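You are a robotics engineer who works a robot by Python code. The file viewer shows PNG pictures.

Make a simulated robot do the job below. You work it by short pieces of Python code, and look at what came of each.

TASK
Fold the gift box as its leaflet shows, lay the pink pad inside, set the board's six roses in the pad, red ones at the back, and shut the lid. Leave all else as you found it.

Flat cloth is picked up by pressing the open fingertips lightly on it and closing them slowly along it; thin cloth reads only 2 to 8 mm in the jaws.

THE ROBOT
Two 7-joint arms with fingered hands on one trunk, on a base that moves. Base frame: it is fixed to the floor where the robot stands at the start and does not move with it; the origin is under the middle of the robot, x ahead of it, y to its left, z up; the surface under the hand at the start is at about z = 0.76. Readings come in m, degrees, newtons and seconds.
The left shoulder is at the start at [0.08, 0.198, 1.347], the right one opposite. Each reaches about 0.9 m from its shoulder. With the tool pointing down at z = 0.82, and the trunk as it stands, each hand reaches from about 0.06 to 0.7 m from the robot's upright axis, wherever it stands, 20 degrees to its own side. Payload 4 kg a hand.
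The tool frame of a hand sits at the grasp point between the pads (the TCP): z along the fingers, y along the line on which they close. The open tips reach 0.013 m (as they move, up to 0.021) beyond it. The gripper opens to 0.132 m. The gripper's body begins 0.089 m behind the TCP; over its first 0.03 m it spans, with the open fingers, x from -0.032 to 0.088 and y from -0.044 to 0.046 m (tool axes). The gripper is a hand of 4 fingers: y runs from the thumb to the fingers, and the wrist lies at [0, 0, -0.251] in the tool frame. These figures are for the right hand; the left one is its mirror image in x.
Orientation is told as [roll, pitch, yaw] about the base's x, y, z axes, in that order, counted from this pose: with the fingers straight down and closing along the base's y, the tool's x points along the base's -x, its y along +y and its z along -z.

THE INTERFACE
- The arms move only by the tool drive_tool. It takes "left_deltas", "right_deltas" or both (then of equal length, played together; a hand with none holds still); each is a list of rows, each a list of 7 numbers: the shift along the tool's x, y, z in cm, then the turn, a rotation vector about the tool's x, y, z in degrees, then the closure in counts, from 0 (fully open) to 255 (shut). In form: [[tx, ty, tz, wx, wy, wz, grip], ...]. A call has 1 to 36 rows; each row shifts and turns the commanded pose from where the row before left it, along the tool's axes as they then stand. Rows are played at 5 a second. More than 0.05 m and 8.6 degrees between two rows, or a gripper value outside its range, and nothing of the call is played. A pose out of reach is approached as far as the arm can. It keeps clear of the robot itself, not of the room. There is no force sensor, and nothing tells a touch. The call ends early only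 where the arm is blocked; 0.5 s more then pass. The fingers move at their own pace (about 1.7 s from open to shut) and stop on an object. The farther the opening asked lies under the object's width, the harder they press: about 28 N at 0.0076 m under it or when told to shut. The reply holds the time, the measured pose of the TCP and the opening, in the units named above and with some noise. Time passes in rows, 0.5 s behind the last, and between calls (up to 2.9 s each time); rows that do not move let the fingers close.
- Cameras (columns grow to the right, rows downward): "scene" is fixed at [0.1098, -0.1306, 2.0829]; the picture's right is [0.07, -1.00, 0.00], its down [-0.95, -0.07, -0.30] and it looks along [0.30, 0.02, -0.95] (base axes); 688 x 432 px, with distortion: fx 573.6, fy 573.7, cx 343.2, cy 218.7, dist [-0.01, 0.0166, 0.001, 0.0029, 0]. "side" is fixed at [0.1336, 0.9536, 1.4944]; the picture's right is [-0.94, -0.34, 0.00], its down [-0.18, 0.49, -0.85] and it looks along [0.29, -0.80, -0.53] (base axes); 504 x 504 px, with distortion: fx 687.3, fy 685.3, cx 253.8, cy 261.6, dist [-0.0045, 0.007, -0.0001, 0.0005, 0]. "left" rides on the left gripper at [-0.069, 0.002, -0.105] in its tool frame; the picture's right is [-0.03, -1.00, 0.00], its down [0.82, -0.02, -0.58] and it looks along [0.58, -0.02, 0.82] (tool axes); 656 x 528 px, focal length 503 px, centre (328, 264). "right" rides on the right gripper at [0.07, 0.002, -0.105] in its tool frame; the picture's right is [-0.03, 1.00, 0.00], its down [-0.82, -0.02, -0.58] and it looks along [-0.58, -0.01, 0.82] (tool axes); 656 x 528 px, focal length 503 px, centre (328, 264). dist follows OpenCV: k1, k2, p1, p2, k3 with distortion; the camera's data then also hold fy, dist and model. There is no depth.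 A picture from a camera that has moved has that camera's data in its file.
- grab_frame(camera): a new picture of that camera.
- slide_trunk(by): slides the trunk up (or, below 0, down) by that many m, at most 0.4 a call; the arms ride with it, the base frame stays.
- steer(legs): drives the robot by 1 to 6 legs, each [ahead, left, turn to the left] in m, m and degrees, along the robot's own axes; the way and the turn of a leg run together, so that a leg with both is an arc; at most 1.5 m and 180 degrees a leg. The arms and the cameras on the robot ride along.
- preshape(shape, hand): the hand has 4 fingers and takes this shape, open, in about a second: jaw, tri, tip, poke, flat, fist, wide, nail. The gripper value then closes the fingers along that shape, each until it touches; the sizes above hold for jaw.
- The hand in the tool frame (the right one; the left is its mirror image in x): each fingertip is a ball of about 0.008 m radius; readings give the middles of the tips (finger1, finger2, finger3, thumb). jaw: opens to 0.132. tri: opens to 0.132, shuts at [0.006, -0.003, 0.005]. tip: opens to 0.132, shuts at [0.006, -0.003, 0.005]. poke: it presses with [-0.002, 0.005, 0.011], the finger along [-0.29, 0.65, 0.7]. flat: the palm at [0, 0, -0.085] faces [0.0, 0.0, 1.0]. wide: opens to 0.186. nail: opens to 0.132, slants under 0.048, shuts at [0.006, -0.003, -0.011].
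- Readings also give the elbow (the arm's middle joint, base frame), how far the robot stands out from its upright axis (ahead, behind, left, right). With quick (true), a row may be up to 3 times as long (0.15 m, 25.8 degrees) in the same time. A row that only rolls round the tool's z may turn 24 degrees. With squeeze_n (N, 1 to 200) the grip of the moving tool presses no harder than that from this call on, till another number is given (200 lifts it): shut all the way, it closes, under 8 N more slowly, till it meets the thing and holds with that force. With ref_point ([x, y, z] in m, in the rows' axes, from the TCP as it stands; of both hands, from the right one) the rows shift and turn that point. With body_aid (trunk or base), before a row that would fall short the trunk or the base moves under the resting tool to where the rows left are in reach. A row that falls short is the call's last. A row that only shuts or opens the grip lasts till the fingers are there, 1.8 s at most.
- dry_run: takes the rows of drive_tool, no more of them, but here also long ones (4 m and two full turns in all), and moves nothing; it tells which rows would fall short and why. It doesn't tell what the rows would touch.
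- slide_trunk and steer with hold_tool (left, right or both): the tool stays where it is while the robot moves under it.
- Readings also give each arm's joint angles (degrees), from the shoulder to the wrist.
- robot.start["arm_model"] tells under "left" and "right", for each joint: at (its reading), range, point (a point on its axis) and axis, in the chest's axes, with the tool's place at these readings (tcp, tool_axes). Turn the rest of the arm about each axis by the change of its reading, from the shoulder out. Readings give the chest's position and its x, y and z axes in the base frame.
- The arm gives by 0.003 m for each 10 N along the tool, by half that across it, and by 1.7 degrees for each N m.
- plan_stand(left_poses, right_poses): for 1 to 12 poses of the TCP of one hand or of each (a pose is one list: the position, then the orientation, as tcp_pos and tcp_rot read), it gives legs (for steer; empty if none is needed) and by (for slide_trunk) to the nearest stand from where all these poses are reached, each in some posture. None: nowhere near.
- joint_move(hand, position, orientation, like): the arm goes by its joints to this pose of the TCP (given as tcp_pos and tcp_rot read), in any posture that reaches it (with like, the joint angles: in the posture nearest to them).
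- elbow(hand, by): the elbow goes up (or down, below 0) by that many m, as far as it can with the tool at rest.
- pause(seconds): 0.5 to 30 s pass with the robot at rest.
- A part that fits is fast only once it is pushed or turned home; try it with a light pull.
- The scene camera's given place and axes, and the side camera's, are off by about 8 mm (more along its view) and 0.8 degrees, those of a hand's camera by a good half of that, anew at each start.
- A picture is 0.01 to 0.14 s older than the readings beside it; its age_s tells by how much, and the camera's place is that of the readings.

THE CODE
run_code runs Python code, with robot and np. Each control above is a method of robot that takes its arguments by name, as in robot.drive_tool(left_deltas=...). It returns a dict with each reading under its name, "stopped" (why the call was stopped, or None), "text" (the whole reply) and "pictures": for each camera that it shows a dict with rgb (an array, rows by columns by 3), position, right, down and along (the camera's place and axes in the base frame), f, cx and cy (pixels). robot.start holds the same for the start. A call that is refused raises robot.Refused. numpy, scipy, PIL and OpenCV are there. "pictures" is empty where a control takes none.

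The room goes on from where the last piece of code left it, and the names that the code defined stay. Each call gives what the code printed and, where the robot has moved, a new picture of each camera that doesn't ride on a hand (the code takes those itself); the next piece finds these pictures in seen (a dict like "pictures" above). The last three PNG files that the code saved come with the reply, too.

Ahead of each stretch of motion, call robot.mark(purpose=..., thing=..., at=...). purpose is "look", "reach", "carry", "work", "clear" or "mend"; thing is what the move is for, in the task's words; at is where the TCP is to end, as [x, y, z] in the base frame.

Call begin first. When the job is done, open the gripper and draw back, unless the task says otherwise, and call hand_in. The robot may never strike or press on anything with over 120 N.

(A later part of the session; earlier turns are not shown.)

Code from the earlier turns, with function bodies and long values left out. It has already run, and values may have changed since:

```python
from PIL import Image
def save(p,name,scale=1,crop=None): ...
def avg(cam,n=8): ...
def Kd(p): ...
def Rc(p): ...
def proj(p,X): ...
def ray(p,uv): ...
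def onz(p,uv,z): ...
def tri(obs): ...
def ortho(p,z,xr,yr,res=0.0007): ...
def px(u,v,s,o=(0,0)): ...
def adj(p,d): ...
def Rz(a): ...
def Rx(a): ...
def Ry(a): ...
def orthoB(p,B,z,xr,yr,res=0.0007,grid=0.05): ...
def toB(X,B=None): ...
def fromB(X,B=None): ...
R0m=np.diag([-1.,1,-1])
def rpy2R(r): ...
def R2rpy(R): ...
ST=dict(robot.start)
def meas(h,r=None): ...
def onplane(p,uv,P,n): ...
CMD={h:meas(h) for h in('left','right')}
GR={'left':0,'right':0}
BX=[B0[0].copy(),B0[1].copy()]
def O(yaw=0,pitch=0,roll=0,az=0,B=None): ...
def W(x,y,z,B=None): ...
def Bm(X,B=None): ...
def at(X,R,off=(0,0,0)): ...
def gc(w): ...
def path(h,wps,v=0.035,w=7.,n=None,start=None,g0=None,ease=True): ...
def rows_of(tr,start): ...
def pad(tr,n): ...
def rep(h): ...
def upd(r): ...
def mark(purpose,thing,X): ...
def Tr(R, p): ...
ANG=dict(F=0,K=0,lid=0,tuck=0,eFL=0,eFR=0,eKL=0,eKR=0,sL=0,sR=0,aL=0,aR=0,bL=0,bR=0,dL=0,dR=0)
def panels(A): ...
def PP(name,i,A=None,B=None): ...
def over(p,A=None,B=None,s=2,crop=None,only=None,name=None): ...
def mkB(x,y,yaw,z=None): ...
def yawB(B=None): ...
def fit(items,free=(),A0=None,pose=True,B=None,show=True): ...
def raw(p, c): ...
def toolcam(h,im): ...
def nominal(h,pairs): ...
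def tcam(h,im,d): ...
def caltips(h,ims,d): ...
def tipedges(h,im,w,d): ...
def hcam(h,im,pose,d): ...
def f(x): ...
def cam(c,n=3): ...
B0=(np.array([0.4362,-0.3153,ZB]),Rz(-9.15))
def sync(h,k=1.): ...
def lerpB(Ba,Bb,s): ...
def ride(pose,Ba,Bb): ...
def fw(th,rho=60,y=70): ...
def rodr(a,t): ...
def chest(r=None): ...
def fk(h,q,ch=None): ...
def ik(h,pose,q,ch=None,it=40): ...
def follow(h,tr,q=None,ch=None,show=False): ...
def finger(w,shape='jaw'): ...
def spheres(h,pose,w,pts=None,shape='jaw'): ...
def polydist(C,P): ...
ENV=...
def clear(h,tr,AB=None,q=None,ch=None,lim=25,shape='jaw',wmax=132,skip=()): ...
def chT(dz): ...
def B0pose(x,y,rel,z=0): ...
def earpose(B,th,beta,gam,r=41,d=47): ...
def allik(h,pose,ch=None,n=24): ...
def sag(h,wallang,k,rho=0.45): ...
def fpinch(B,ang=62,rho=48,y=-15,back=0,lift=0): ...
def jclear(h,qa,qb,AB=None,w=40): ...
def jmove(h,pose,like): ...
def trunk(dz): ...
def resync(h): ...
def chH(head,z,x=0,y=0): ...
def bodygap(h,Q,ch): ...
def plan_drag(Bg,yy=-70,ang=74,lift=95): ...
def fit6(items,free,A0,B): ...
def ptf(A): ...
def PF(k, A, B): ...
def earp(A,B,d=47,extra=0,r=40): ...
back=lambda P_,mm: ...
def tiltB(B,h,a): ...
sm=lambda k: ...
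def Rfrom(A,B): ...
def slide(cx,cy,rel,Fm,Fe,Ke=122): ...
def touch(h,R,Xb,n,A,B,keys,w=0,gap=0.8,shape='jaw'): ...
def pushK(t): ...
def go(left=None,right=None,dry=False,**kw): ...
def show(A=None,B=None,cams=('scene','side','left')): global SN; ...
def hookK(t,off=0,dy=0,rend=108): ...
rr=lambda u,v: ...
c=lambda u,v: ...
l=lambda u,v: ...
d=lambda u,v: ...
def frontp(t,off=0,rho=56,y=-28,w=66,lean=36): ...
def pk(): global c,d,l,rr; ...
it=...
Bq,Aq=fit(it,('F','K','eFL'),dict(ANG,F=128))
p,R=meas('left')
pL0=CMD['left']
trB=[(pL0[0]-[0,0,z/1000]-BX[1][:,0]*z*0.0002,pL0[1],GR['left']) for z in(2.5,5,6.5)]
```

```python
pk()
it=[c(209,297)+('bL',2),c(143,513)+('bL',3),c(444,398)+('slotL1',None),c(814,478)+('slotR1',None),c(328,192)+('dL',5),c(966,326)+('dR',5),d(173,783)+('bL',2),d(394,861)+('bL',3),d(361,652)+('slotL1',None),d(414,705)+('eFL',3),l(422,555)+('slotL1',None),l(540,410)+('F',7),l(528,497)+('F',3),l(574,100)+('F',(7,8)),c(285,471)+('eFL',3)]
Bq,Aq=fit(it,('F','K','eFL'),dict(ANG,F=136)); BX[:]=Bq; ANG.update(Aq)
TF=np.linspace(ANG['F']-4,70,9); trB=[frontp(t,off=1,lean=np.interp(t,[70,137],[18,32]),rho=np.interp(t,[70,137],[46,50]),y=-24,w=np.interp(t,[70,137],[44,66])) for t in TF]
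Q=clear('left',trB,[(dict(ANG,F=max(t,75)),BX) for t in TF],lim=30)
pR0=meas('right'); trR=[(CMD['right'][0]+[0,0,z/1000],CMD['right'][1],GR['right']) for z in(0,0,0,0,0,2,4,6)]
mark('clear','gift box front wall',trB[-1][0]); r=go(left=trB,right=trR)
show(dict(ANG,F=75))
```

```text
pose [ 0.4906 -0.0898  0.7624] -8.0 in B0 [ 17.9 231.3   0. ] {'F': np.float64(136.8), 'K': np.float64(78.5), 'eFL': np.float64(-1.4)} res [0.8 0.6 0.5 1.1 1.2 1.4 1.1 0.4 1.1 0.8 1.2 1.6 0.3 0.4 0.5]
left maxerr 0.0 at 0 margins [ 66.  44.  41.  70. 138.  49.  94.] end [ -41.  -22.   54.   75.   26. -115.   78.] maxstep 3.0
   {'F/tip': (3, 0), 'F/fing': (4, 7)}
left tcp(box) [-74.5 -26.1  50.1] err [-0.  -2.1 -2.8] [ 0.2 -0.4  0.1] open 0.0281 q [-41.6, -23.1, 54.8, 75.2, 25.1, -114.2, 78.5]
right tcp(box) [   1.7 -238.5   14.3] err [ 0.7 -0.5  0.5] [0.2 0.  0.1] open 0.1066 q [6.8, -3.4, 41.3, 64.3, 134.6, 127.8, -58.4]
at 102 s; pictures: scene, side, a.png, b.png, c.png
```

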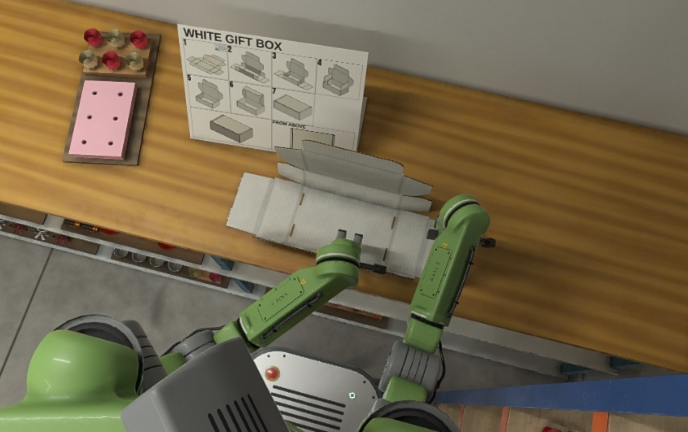

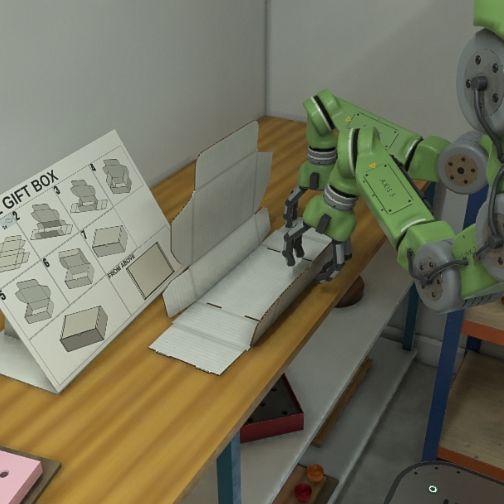

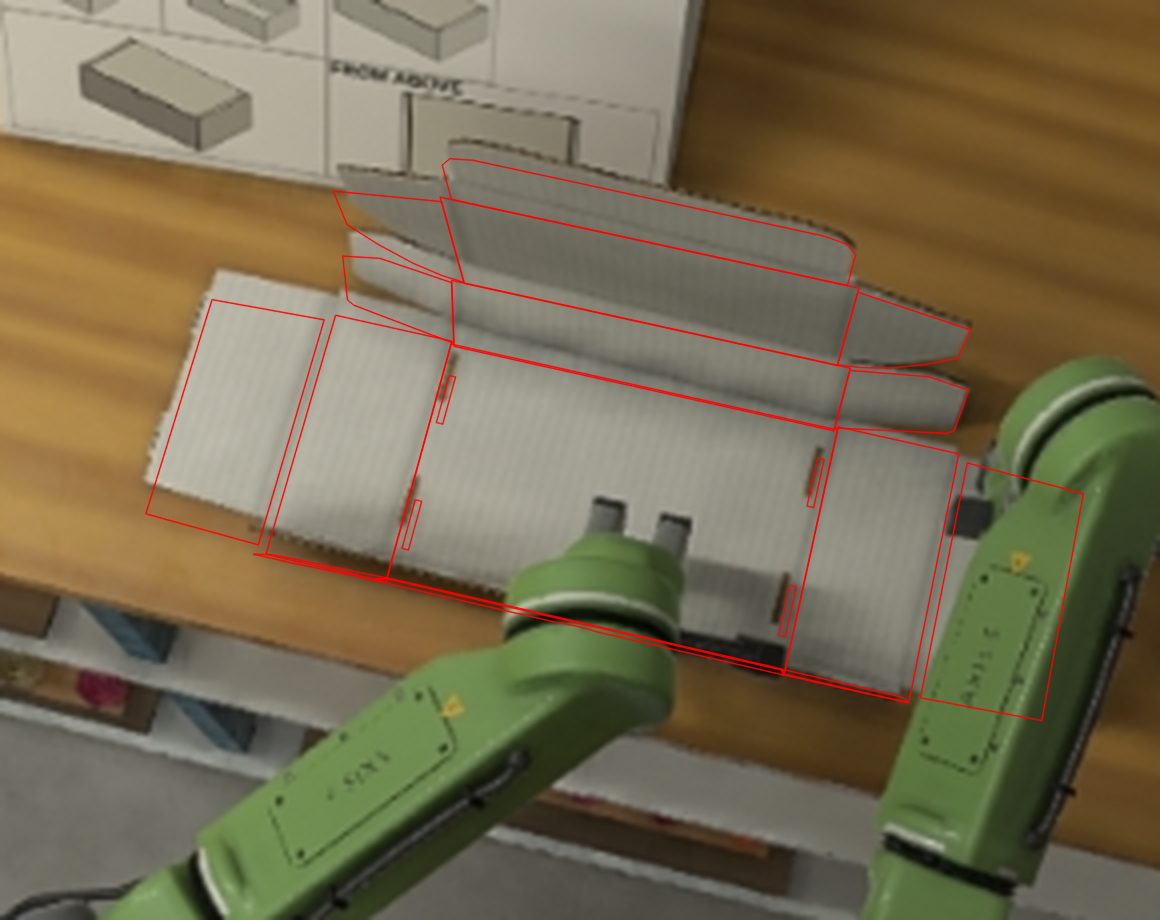

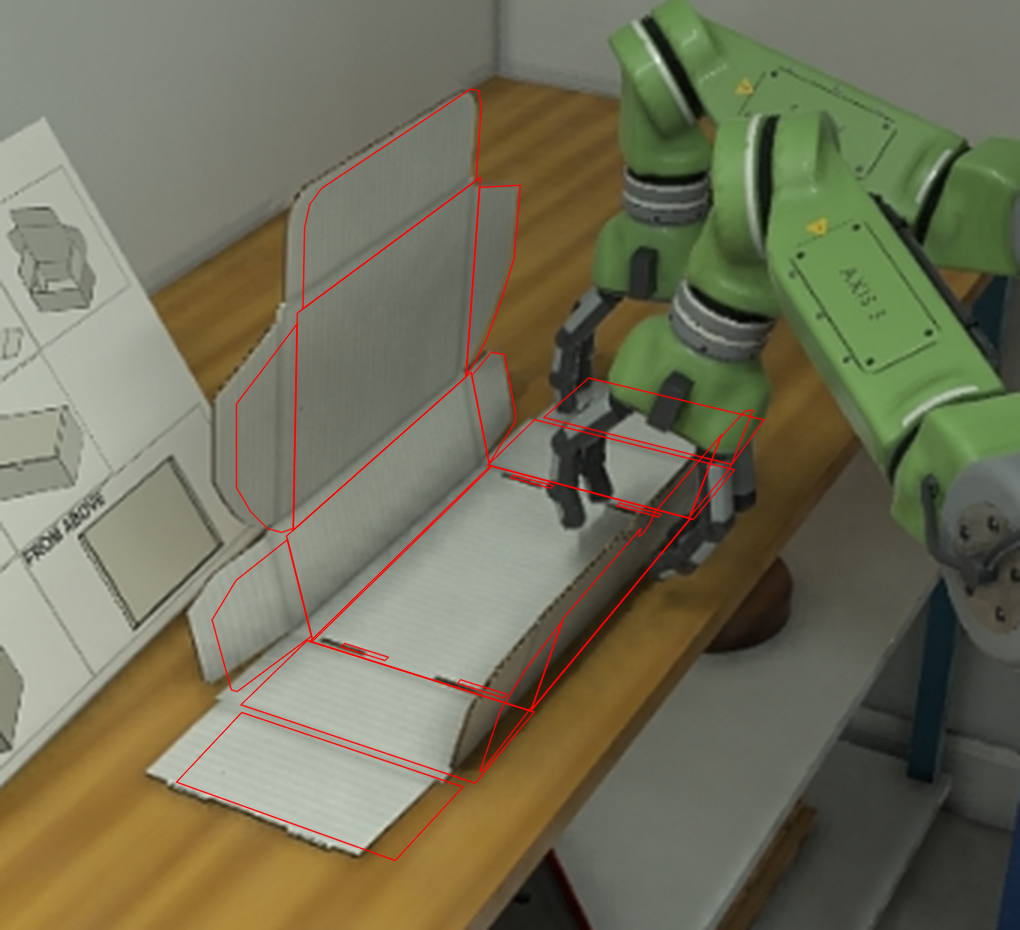

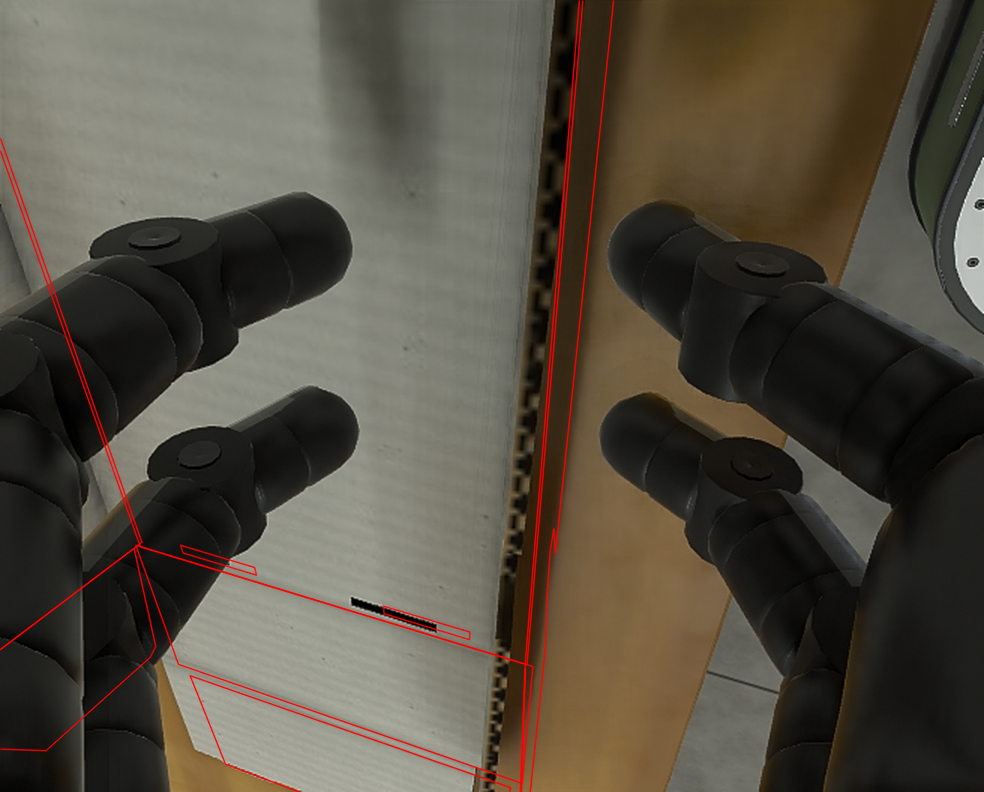

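```python
pk()
it=[c(217,269)+('bL',2),c(147,481)+('bL',3),c(448,377)+('slotL1',None),c(410,501)+('slotL-1',None),c(816,473)+('slotR1',None),c(781,598)+('slotR-1',None),c(338,168)+('dL',5),c(971,324)+('dR',5),d(146,772)+('bL',2),d(358,854)+('bL',3),d(343,646)+('slotL1',None),d(467,705)+('eFL',3),l(393,614)+('slotL-1',None),l(541,150)+('F',(7,8)),l(502,600)+('F',(2,3)),d(560,597)+('F',(2,3))]
Bq,Aq=fit(it,('F','K'),dict(ANG,F=73,eFL=0)); BX[:]=Bq; ANG.update(Aq)
sync('left'); resync('right')
def fpinL(B,ang,rho=48,y=-24): a=np.radians(ang); return W(-76-rho*np.cos(a),y,rho*np.sin(a)-0.8,B=B),O(yaw=-90,pitch=-(90-ang),B=B)
Bn=B0pose(-66,238,0); Bc=[BX[0].copy(),BX[1].copy()]
tr1=[fpinL(BX,ANG['F']+1)+(gc(24),),fpinL(BX,ANG['F']+1)+(255,)]
ss=sm(np.linspace(0,1,10)[1:]); tr2=[fpinL(lerpB(Bc,Bn,s_),ANG['F']+1+8*s_)+(255,) for s_ in ss]
def holdR(B,x=8,y=-62,z=0,lean=24,azl=50,w=70,yaw=None):
    # lean toward the front right; two tips on one side touch
    R=B[1]@Rz(azl)@Ry(-lean)@R0m
    return at(W(x,y,9.2+z,B),R,(18,0,5))+(gc(w),)
hp=holdR(Bn)
trR=path('right',[((CMD['right'][0]+[0,0,.018],CMD['right'][1]),gc(100),0.012)])
trR2=path('right',[(ride((trR[-1][0]+[0,0,.012],trR[-1][1]),Bc,Bn),gc(80))],start=trR[-1][:2],g0=gc(100),n=9)
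print(Bm(hp[0],Bn),np.round(Bn[1].T@hp[1],2))
Q=clear('left',tr1+tr2,None,lim=30); print(np.round(Q[:,:2]).astype(int).tolist())
clear('right',[hp],(ANG,Bn),lim=60); clear('right',[hp],(dict(ANG,K=88),Bn),lim=60)
go(left=tr1+tr2,right=pad(trR,2)+trR2,dry=True);
```

```text
pose [ 0.5009 -0.0888  0.7624] -9.8 in B0 [ 27.9 233.9   0. ] {'F': np.float64(73.5), 'K': np.float64(79.0)} res [1.  0.6 0.5 0.4 0.4 0.6 0.4 0.1 1.  1.  0.4 1.  3.7 0.5 1.  0.1]
[ 17.3 -51.   21.1] [[-0.59 -0.77  0.26]
 [-0.7   0.64  0.31]
 [-0.41  0.   -0.91]]
left maxerr 0.0 at 2 margins [ 62.  31.  32.  68. 125.  38.  83.] end [ -45.  -35.   63.   79.   39. -126.   89.] maxstep 2.0
   {'table/tip': (29, 0)}
[[-40, -23], [-40, -23], [-40, -24], [-40, -25], [-41, -26], [-42, -28], [-43, -30], [-44, -32], [-45, -34], [-45, -35], [-45, -35]]
right maxerr 0.0 at 0 margins [ 94.  46.  51.  44.   4.  57. 151.] end [-13. -20.  25. 103. 160. 107.  21.] maxstep 0
   {'floor/tip': (1, 0), 'table/tip': (3, 0), 'K/tip': (10, 0), 'K/fing': (18, 0), 'lid/fing': (19, 0), 'floor/fing': (21, 0), 'table/fing': (23, 0), 'sR/tip': (24, 0), 'dR/fing': (24, 0), 'F/fing': (29, 0), 'eFR/cam': (29, 0), 'sR/fing': (29, 0), 'eKR/fing': (30, 0), 'F/cam': (32, 0), 'lid/tip': (37, 0), 'eKR/tip': (38, 0), 'F/tip': (43, 0), 'lid/body': (43, 0), 'F/body': (47, 0), 'dR/body': (48, 0), 'dR/tip': (54, 0)}
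right maxerr 0.0 at 0 margins [ 94.  46.  51.  44.   4.  57. 151.] end [-13. -20.  25. 103. 160. 107.  21.] maxstep 0
   {'floor/tip': (1, 0), 'table/tip': (3, 0), 'K/tip': (6, 0), 'lid/fing': (7, 0), 'K/fing': (8, 0), 'dR/fing': (15, 0), 'floor/fing': (21, 0), 'eKR/fing': (22, 0), 'table/fing': (23, 0), 'lid/body': (23, 0), 'sR/tip': (24, 0), 'dR/body': (27, 0), 'tuck/wrist': (28, 0), 'F/fing': (29, 0), 'eFR/cam': (29, 0), 'sR/fing': (29, 0), 'lid/tip': (31, 0), 'F/cam': (32, 0), 'eKR/tip': (37, 0), 'lid/wrist': (39, 0), 'dR/wrist': (41, 0), 'tuck/body': (42, 0), 'F/tip': (43, 0), 'F/body': (47, 0), 'dR/tip': (50, 0), 'K/body': (56, 0)}
dry 11 every row is in reach
left fingertips at the last pose, as now bent (base frame): [[0.352, -0.102, 0.808], [0.36, -0.067, 0.807], [0.297, -0.057, 0.799], [0.294, -0.094, 0.8]]
right fingertips at the last pose, as now bent (base frame): [[0.307, -0.322, 0.8], [0.309, -0.286, 0.8], [0.431, -0.291, 0.799], [0.431, -0.328, 0.8]]
at 102 s; pictures: scene, side
```

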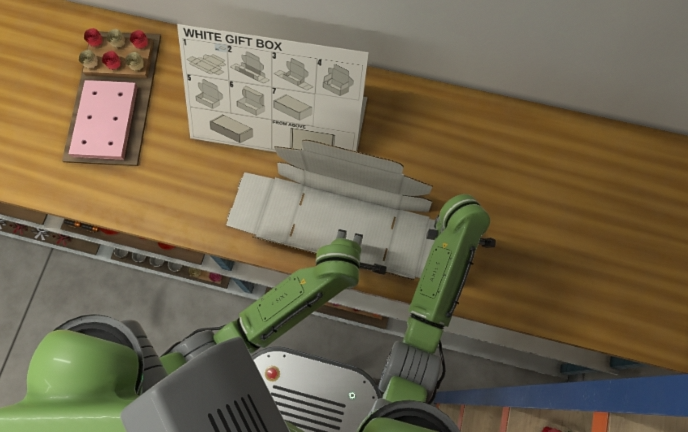

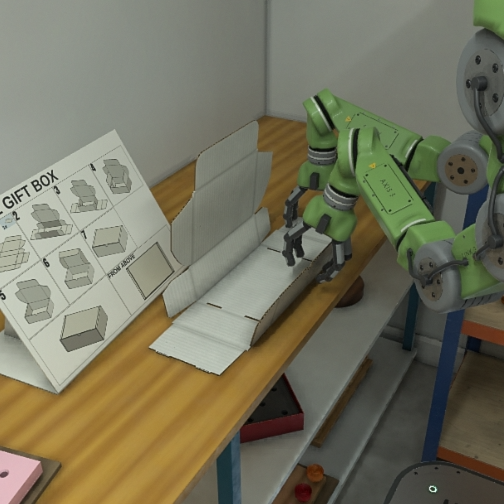

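```python
HN={1:'left',-1:'right'}; SNm={1:'L',-1:'R'}
def tiplist(w): return np.array([(x,sy*(w/2+8),5.) for x in(18,-18) for sy in(1,-1)])
def earpush(s,which,phi,B,A,off=0,h=40,lev=52,el=42):
    k=('eF' if which=='F' else 'eK')+SNm[s]; A=dict(A); A[k]=phi; F_=PF(k,A,B); sx=-1 if which=='F' else 1
    R=O(yaw=-90,roll=-s*(90-el),B=B); n=-F_[1][:,2]; T=tiplist(0); Tw=T@R.T
    up=Tw[:,2]>np.mean(Tw[:,2]); i=[j for j in range(4) if up[j]]; j=min(i,key=lambda j:Tw[j]@n)
    return at(W(sx*(76+h),s*(118.5+lev),-1.6-8.8-off,F_),R,T[j])+(255,),A
def sidepose(s,B,sig,dl,off=0,x=None,r_=None,w=None,tilt=None,lean=12):
    a=min(90,0.6*dl) if dl<150 else 90; sg=np.radians(sig); t=lambda an:np.array([np.cos(np.radians(an)),np.sin(np.radians(an))]); nn=lambda an:np.array([np.sin(np.radians(an)),-np.cos(np.radians(an))])
    root=np.array([120.5,-0.8])+74*t(sig)+6*t(sig+a)
    r_=r_ or np.interp(dl,[0,45,90,180],[56,55,52,52]); Pi=root+r_*t(sig+dl)+(9.4+off)*nn(sig+dl)
    if dl>=75:
        Po=np.array([130.2,np.interp(dl,[75,90,120,150,180],[66,63,50,33,Pi[1]])]); v=Po-Pi; w=np.linalg.norm(v)-16; tilt=np.degrees(np.arctan2(-v[1],v[0]))
    else:
        k=sig+dl; w=np.interp(k,[0,30,90,135,165],[4,10,44,54,57]) if w is None else w; tilt=np.interp(k,[0,45,90,135,165],[74,68,57,44,27]) if tilt is None else tilt
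    x=np.interp(sig,[0,22,75],[-79,-79,-10]) if x is None else x
    R=O(yaw=180 if s==1 else 0,pitch=-lean,roll=-s*tilt,B=B); cy=np.sign((B[1].T@R)[:,1]@np.array([0,-s*np.cos(np.radians(tilt)),np.sin(np.radians(tilt))]))
    lead=18*np.sin(np.radians(lean))*(1 if (sig>20 and dl<150) else 0.3)
    return at(W(x,s*Pi[0],Pi[1],B),R,(0,cy*(w/2+8),5+lead))+(gc(w),),dict(**{'s'+SNm[s]:sig,'a'+SNm[s]:a,'b'+SNm[s]:dl-a})
def J2range(h,poses,ch):
    out=[]
    for P_ in poses:
        wr=ch[1].T@(P_[0]-P_[1][:,2]*0.251-ch[0])-np.array([0.077,0.198 if h=='left' else -0.197,0]); dd=np.hypot(wr[0],wr[1]); j1=np.degrees(np.arctan2(wr[1],wr[0]))*(1 if h=='left' else -1); o=[]
        for j3 in(20,70):
            a=np.sqrt(.168**2+.172**2+2*.168*.172*np.cos(np.radians(j3+12.7))); L=np.hypot(dd,wr[2]); cs=(a*a+L*L-.307**2)/(2*a*L)
            o.append(round(np.degrees(np.arctan2(dd,-wr[2]))-np.degrees(np.arccos(np.clip(cs,-1,1)))-(j3+12.7)/2))
        out.append((round(j1),*o))
    return out
print('check',J2range('left',[meas('left')],chest()),ST['left_joint angles'][:3])
Ae=dict(ANG); PK=[earpush(1,'K',p,Bn,Ae) for p in np.linspace(-10,138,13)]; Ae['eKL']=72; PFr=[earpush(1,'F',p,Bn,Ae) for p in np.linspace(0,138,13)]; Ae['eFL']=72
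SP=[sidepose(1,Bn,sg,0) for sg in np.linspace(0,90,11)]+[sidepose(1,Bn,90,dl) for dl in np.linspace(0,180,19)[1:]]
for dz in(0,0.1):
    ch=chT(dz); print('==',dz)
    print(J2range('left',[p[0] for p in PK[::4]+PFr[::4]+SP[::4]],ch))
ch=chT(0.1); q=ik('left',PK[0][0],[20,-10,50,60,100,-130,40],ch)[0]
Q=clear('left',[p[0] for p in PK],[(p[1],Bn) for p in PK],q,ch,lim=12); Q=clear('left',[p[0] for p in PFr],[(p[1],Bn) for p in PFr],Q[-1],ch,lim=12)
q=ik('left',SP[0][0],[30,-10,50,60,100,-130,-40],ch)[0]
ABs=[(dict(Ae,eKL=np.interp(p[1]['sL'],[45,90],[72,90]),eFL=np.interp(p[1]['sL'],[45,90],[72,90]),K=79 if p[1]['bL']<20 else 86,F=73 if p[1]['bL']<20 else 84,**p[1]),Bn) for p in SP]
Q=clear('left',[p[0] for p in SP],ABs,q,ch,lim=25)
```

```text
check [(-41, -5, -30)] [-41.6, -23.1, 54.8]
== 0
[(21, 16, 15), (23, 7, -6), (19, 0, -18), (13, -3, -23), (37, -20, -44), (31, -15, -38), (23, -12, -35), (17, -16, -40), (56, 1, -3), (52, -7, -24), (38, -10, -34), (25, -16, -43), (11, -18, -47), (-8, -17, -47), (-19, -16, -45), (-17, -18, -46)]
== 0.1
[(21, 32, 7), (23, 12, 5), (19, 3, 3), (13, 0, -4), (37, -17, -34), (31, -13, -29), (23, -10, -25), (17, -14, -31), (56, 16, -9), (52, 0, -4), (38, -10, -26), (25, -17, -40), (11, -22, -47), (-8, -22, -48), (-19, -20, -44), (-17, -20, -43)]
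left maxerr 0.0 at 1 margins [ 84.  61.  31.  24.  80.  47. 155.] end [  13.   -4.   28.   52.   82. -111.   17.] maxstep 6.0
   {'eKL/fing': (-6, 0), 'eKL/tip': (-2, 0), 'table/tip': (2, 0), 'sL/tip': (5, 2), 'dL/body': (5, 12), 'bL/tip': (7, 2), 'dL/fing': (9, 12), 'floor/tip': (12, 12), 'K/fing': (12, 12)}
left maxerr 0.0 at 8 margins [ 70.  42.  59.  59.  76.  31. 153.] end [  17.  -20.   34.   65.   84. -116.   19.] maxstep 3.0
   {'eFL/fing': (-5, 0), 'eFL/tip': (-1, 0), 'sL/tip': (6, 1), 'bL/tip': (8, 2)}
left maxerr 23.9 at 0 margins [51. 35. 16. 19. 49. 15. 62.] end [-17. -26.  32.  86.  25. -96. -44.] maxstep 19.0
   {'bL/tip': (-2, 0), 'sL/fing': (-2, 27), 'sL/tip': (0, 26), 'bL/fing': (0, 28), 'eFL/fing': (1, 27), 'eKL/fing': (1, 27), 'eFL/tip': (3, 27), 'eKL/tip': (3, 27), 'table/tip': (8, 0), 'table/fing': (10, 1), 'floor/tip': (11, 28), 'table/body': (18, 0)}
at 102 s; pictures: none, as the robot has not moved
```

```python
mark('reach','gift box front wall',tr1[-1][0]); go(left=tr1,right=trR)
before={h:meas(h) for h in CMD}
mark('carry','gift box blank',tr2[-1][0])
r=robot.steer(legs=[[-0.06,0,0]]); upd(r); print(r['stopped'],ST['robot x, y, heading'],ST['chest position'])
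for h in CMD:
    print(h,np.round((meas(h)[0]-before[h][0])@B0[1]*1000,1)); CMD[h]=(CMD[h][0]+meas(h)[0]-before[h][0],CMD[h][1])
dB=meas('left')[0]-before['left'][0]; BX[0]=BX[0]+[dB[0],dB[1],0]
Bc=[BX[0].copy(),BX[1].copy()]
ss=sm(np.linspace(0,1,7)[1:]); tr2=[fpinL(lerpB(Bc,Bn,s_),ANG['F']+1+6*s_)+(255,) for s_ in ss]
trR2=path('right',[((W(0,-236,42,Bn),O(yaw=90,B=Bn)),gc(70))],n=6)
go(left=tr2,right=trR2); BX[:]=Bn
show(dict(ANG,F=80),cams=('scene','side','right'))
```

```text
left tcp(box) [-87.6 -22.1  46.5] err [1.3 1.9 1.1] [-0.2 -0.4  0.1] open 0.018 q [-39.7, -24.3, 55.2, 75.5, 28.2, -114.8, 75.7]
right tcp(box) [  -1.7 -241.1   30. ] err [-0.7 -0.  -2.3] [-0.   0.1  0. ] open 0.0924 q [6.7, -4.5, 44.3, 64.6, 132.0, 131.8, -60.9]
None [-0.0594, 0.0071, -9.1] [-0.0587, 0.0091, 1.2775]
left [-60.4  -1.4   0.8]
right [-60.5   0.3   1.6]
left tcp(box) [-116.   -16.7   46.9] err [1.2 3.  0.4] [-0.5 -0.7 -0.2] open 0.0001 q [-39.4, -27.4, 59.3, 74.5, 35.7, -121.5, 80.0]
right tcp(box) [ -30.6 -231.4   38.4] err [ 0.3 -0.5 -3.6] [-0.3 -0.2  0.4] open 0.0649 q [5.7, -12.0, 48.1, 71.0, 128.7, 135.9, -57.1]
at 107 s; pictures: scene, side, a.png, b.png, c.png
```

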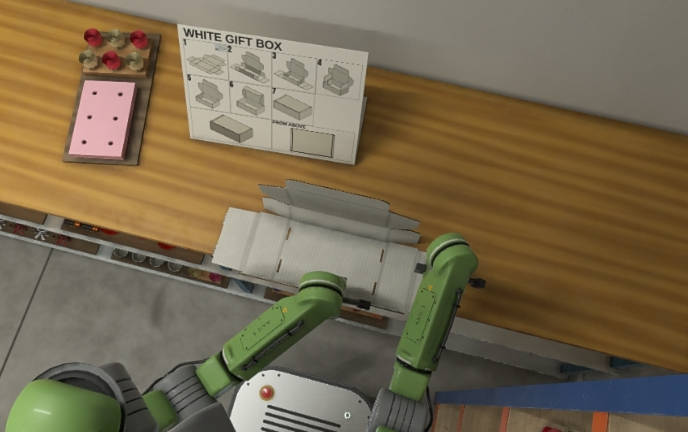

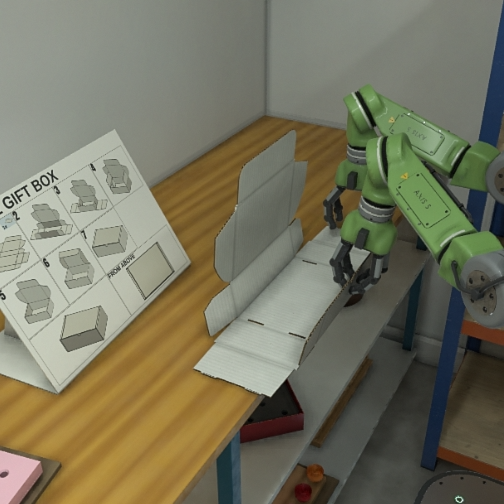

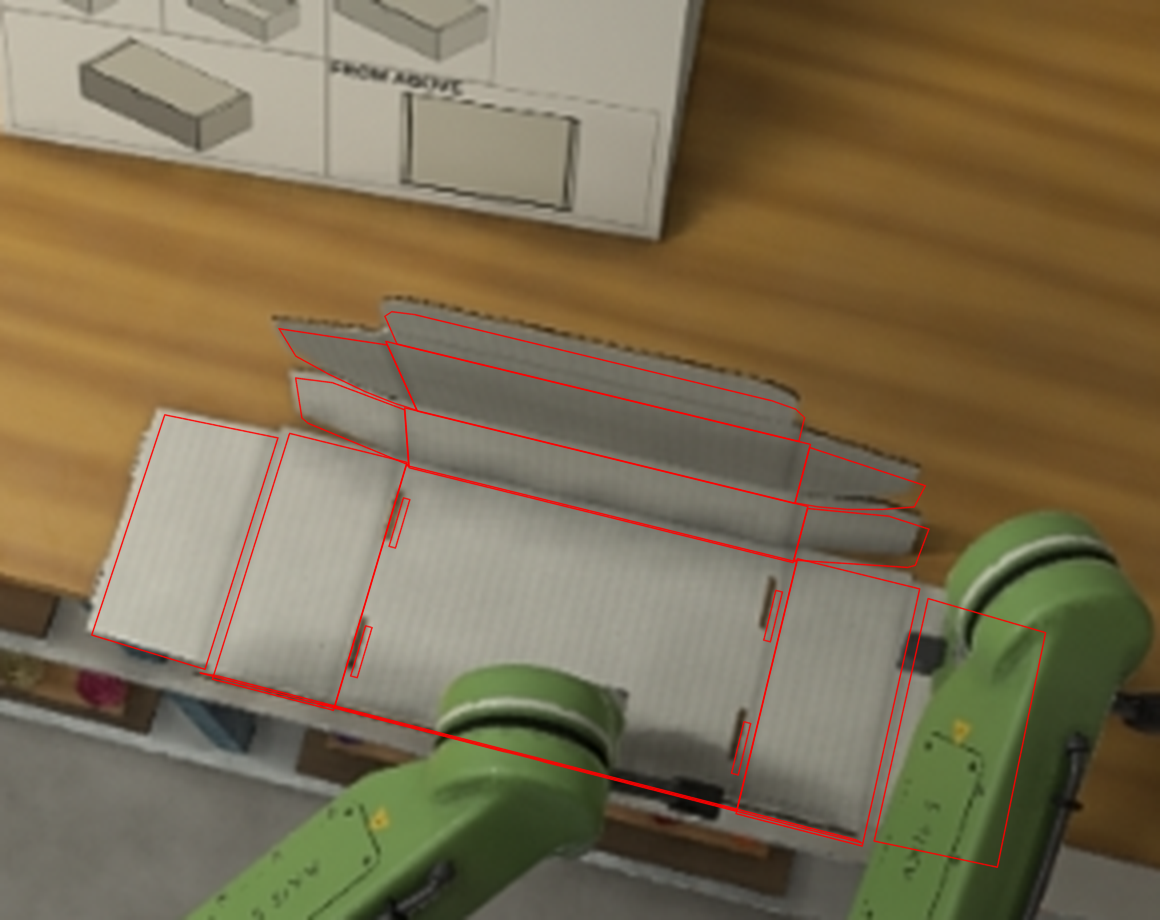

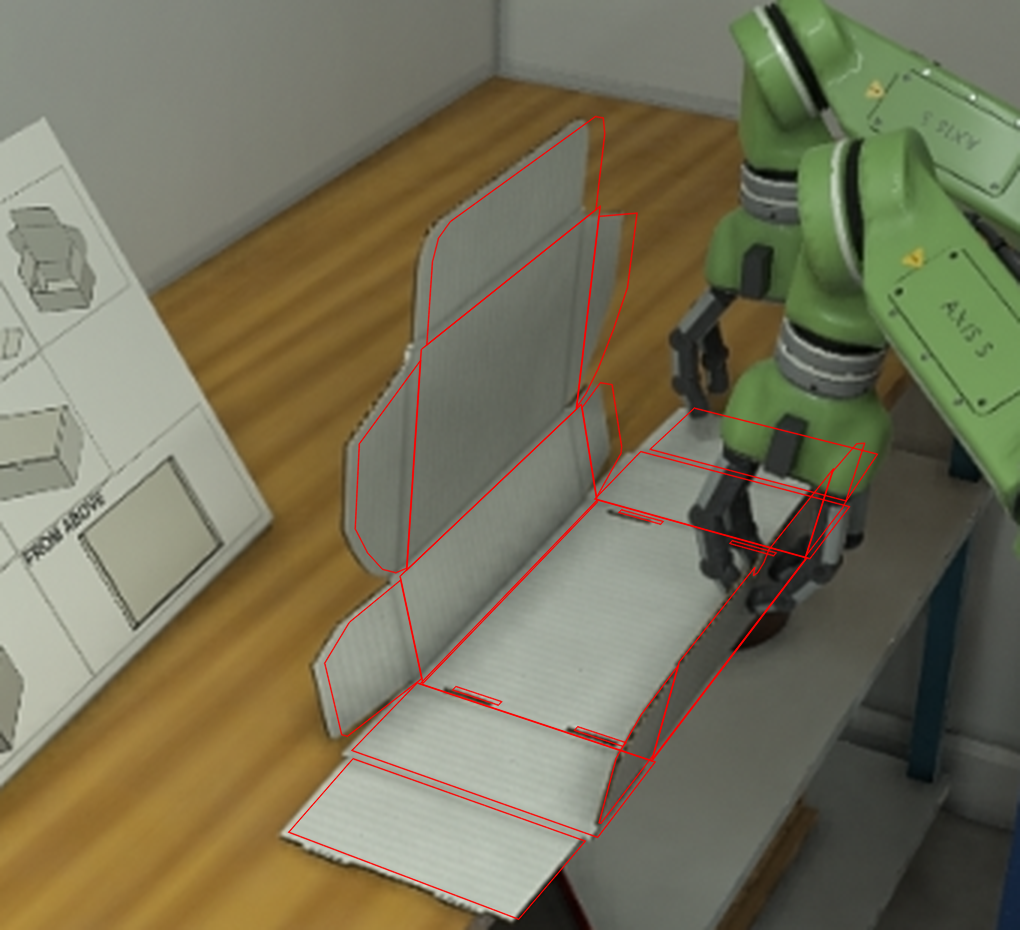

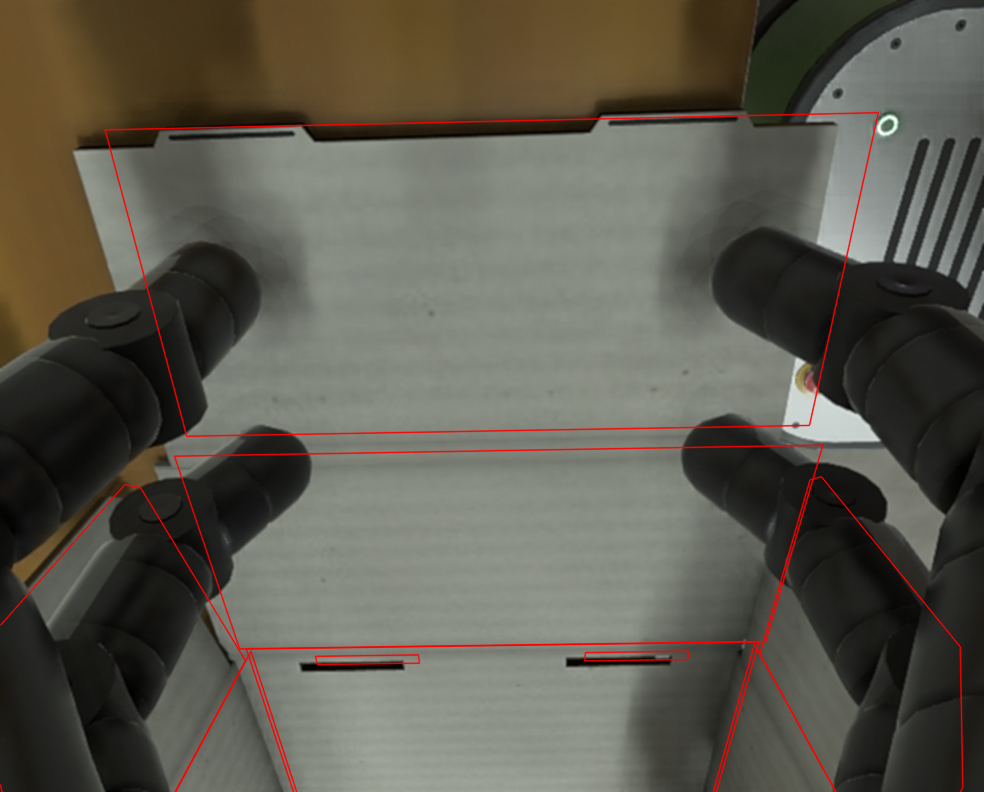

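```python
import inspect
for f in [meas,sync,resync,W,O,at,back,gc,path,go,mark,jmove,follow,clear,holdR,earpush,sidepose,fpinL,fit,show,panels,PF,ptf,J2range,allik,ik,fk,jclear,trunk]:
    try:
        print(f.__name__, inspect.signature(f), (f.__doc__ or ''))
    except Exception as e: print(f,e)
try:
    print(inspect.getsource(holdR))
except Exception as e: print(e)
print(ANG); print(BX); print(ENV)
show(ANG,BX,['scene','side','right'])
```

```text
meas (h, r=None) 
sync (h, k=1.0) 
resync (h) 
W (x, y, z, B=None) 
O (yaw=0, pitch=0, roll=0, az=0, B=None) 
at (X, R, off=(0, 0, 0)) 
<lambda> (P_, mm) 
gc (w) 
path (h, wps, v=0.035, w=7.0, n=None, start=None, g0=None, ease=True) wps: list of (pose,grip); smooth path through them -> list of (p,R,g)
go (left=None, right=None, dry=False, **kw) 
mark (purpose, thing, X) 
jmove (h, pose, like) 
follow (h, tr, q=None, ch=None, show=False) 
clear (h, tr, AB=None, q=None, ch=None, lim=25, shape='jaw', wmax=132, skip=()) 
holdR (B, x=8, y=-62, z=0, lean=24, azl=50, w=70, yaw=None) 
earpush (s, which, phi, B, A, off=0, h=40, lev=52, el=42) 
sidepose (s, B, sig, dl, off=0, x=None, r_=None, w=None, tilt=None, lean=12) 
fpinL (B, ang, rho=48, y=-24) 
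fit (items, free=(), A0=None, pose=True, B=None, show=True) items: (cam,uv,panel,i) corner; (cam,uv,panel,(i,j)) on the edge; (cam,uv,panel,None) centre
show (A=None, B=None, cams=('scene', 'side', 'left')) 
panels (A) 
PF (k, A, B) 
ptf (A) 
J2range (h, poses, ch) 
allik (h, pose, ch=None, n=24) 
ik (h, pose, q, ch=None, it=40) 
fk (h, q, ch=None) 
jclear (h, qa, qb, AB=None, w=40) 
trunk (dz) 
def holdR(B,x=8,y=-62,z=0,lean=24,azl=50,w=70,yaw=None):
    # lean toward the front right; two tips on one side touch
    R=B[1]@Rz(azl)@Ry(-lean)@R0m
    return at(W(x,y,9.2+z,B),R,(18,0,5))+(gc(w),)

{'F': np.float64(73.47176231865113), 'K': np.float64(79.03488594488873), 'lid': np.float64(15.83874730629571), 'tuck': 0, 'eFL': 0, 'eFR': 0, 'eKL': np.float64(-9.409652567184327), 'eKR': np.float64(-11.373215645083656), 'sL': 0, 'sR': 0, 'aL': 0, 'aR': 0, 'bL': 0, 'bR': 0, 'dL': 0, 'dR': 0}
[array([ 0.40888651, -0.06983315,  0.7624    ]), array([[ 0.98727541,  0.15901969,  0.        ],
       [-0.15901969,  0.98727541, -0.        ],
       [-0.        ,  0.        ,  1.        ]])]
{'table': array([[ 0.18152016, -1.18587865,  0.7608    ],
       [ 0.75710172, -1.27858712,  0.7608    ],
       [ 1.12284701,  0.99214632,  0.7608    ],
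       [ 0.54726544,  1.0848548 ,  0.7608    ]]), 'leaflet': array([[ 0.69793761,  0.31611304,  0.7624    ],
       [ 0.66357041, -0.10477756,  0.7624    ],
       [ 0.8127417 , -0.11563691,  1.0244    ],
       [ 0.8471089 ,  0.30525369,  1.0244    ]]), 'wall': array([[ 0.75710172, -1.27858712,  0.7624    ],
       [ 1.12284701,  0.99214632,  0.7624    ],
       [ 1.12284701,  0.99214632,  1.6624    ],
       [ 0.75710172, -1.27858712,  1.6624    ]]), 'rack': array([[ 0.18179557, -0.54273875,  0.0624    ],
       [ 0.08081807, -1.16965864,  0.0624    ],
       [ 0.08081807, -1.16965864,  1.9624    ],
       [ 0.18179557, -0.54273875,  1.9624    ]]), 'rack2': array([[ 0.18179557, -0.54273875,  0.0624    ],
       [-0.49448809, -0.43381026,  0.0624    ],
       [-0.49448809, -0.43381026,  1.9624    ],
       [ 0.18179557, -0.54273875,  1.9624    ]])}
at 107 s; pictures: a.png, b.png, c.png
```

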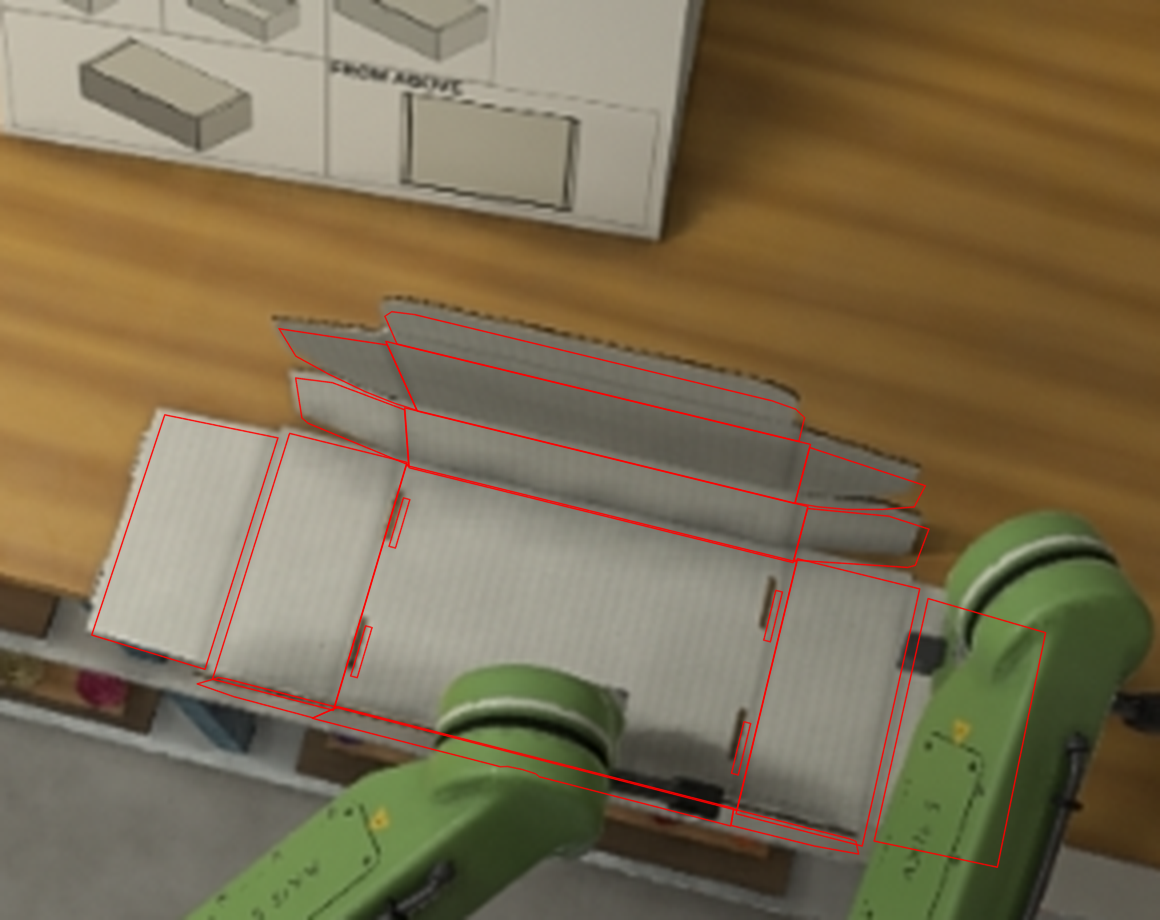

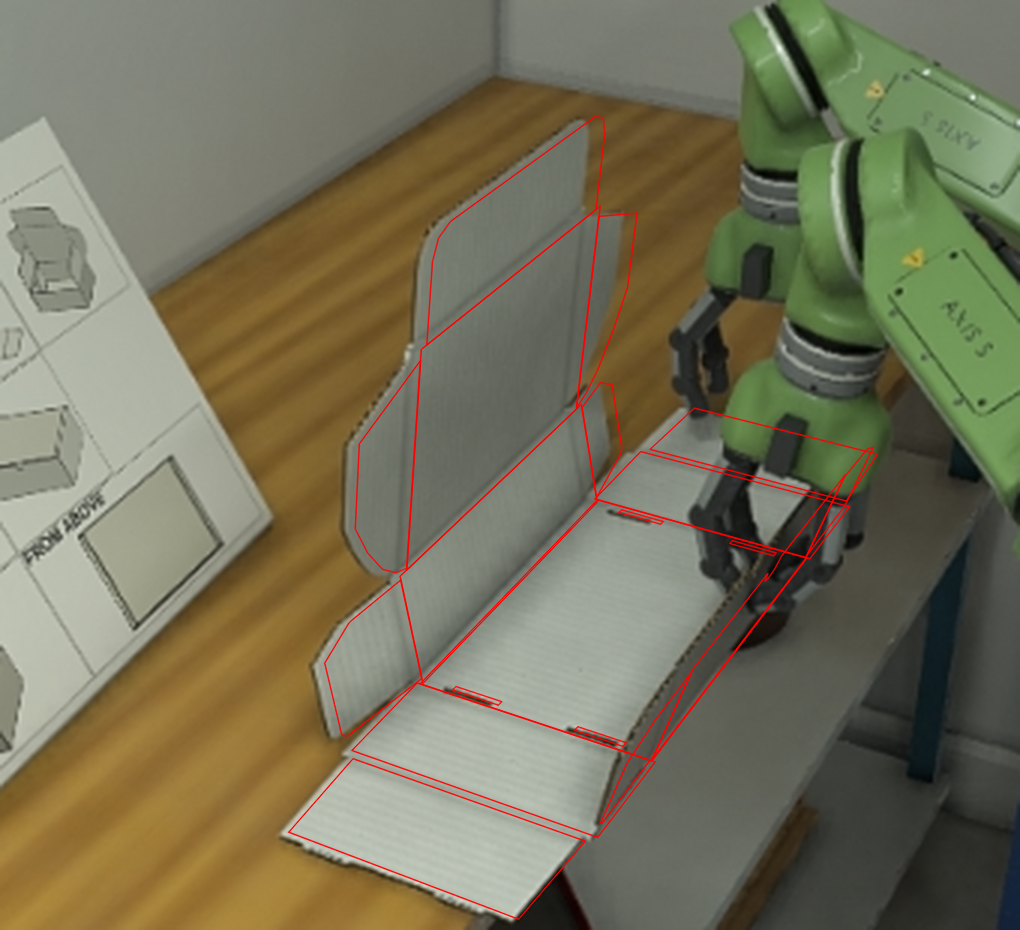

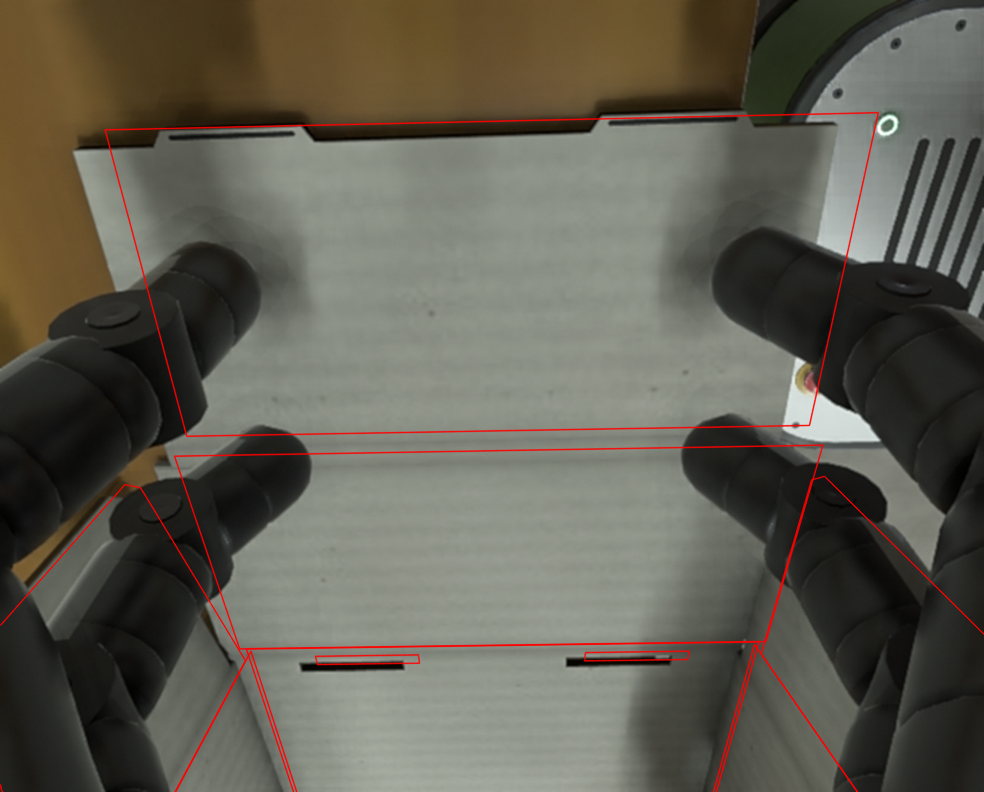

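```python
pk()
items=[c(158,409)+('bL',2),c(88,631)+('bL',3),c(394,516)+('slotL1',None),c(357,643)+('slotL-1',None),c(767,602)+('slotR1',None),c(737,735)+('slotR-1',None),d(281,834)+('bL',2),d(514,920)+('bL',3),rr(75,151)+('bR',2),rr(836,124)+('bR',3),rr(352,666)+('slotR1',None),rr(618,662)+('slotR-1',None)]
Bq,Aq=fit(items)
Image.fromarray(SN['scene']['rgb']).resize((1376,864),Image.LANCZOS).save('a.png')
Image.fromarray(SN['side']['rgb']).resize((1008,1008),Image.LANCZOS).save('b.png')
p=cam('left'); over(p,ANG,Bq,1.5,name='c.png')
```

```text
pose [ 0.4134 -0.0676  0.7624] -8.6 in B0 [-61.9 241.    0. ] {} res [0.6 0.2 0.3 0.7 1.1 0.8 0.6 0.2 0.6 1.3 0.6 0.6]
at 107 s; pictures: a.png, b.png, c.png
```

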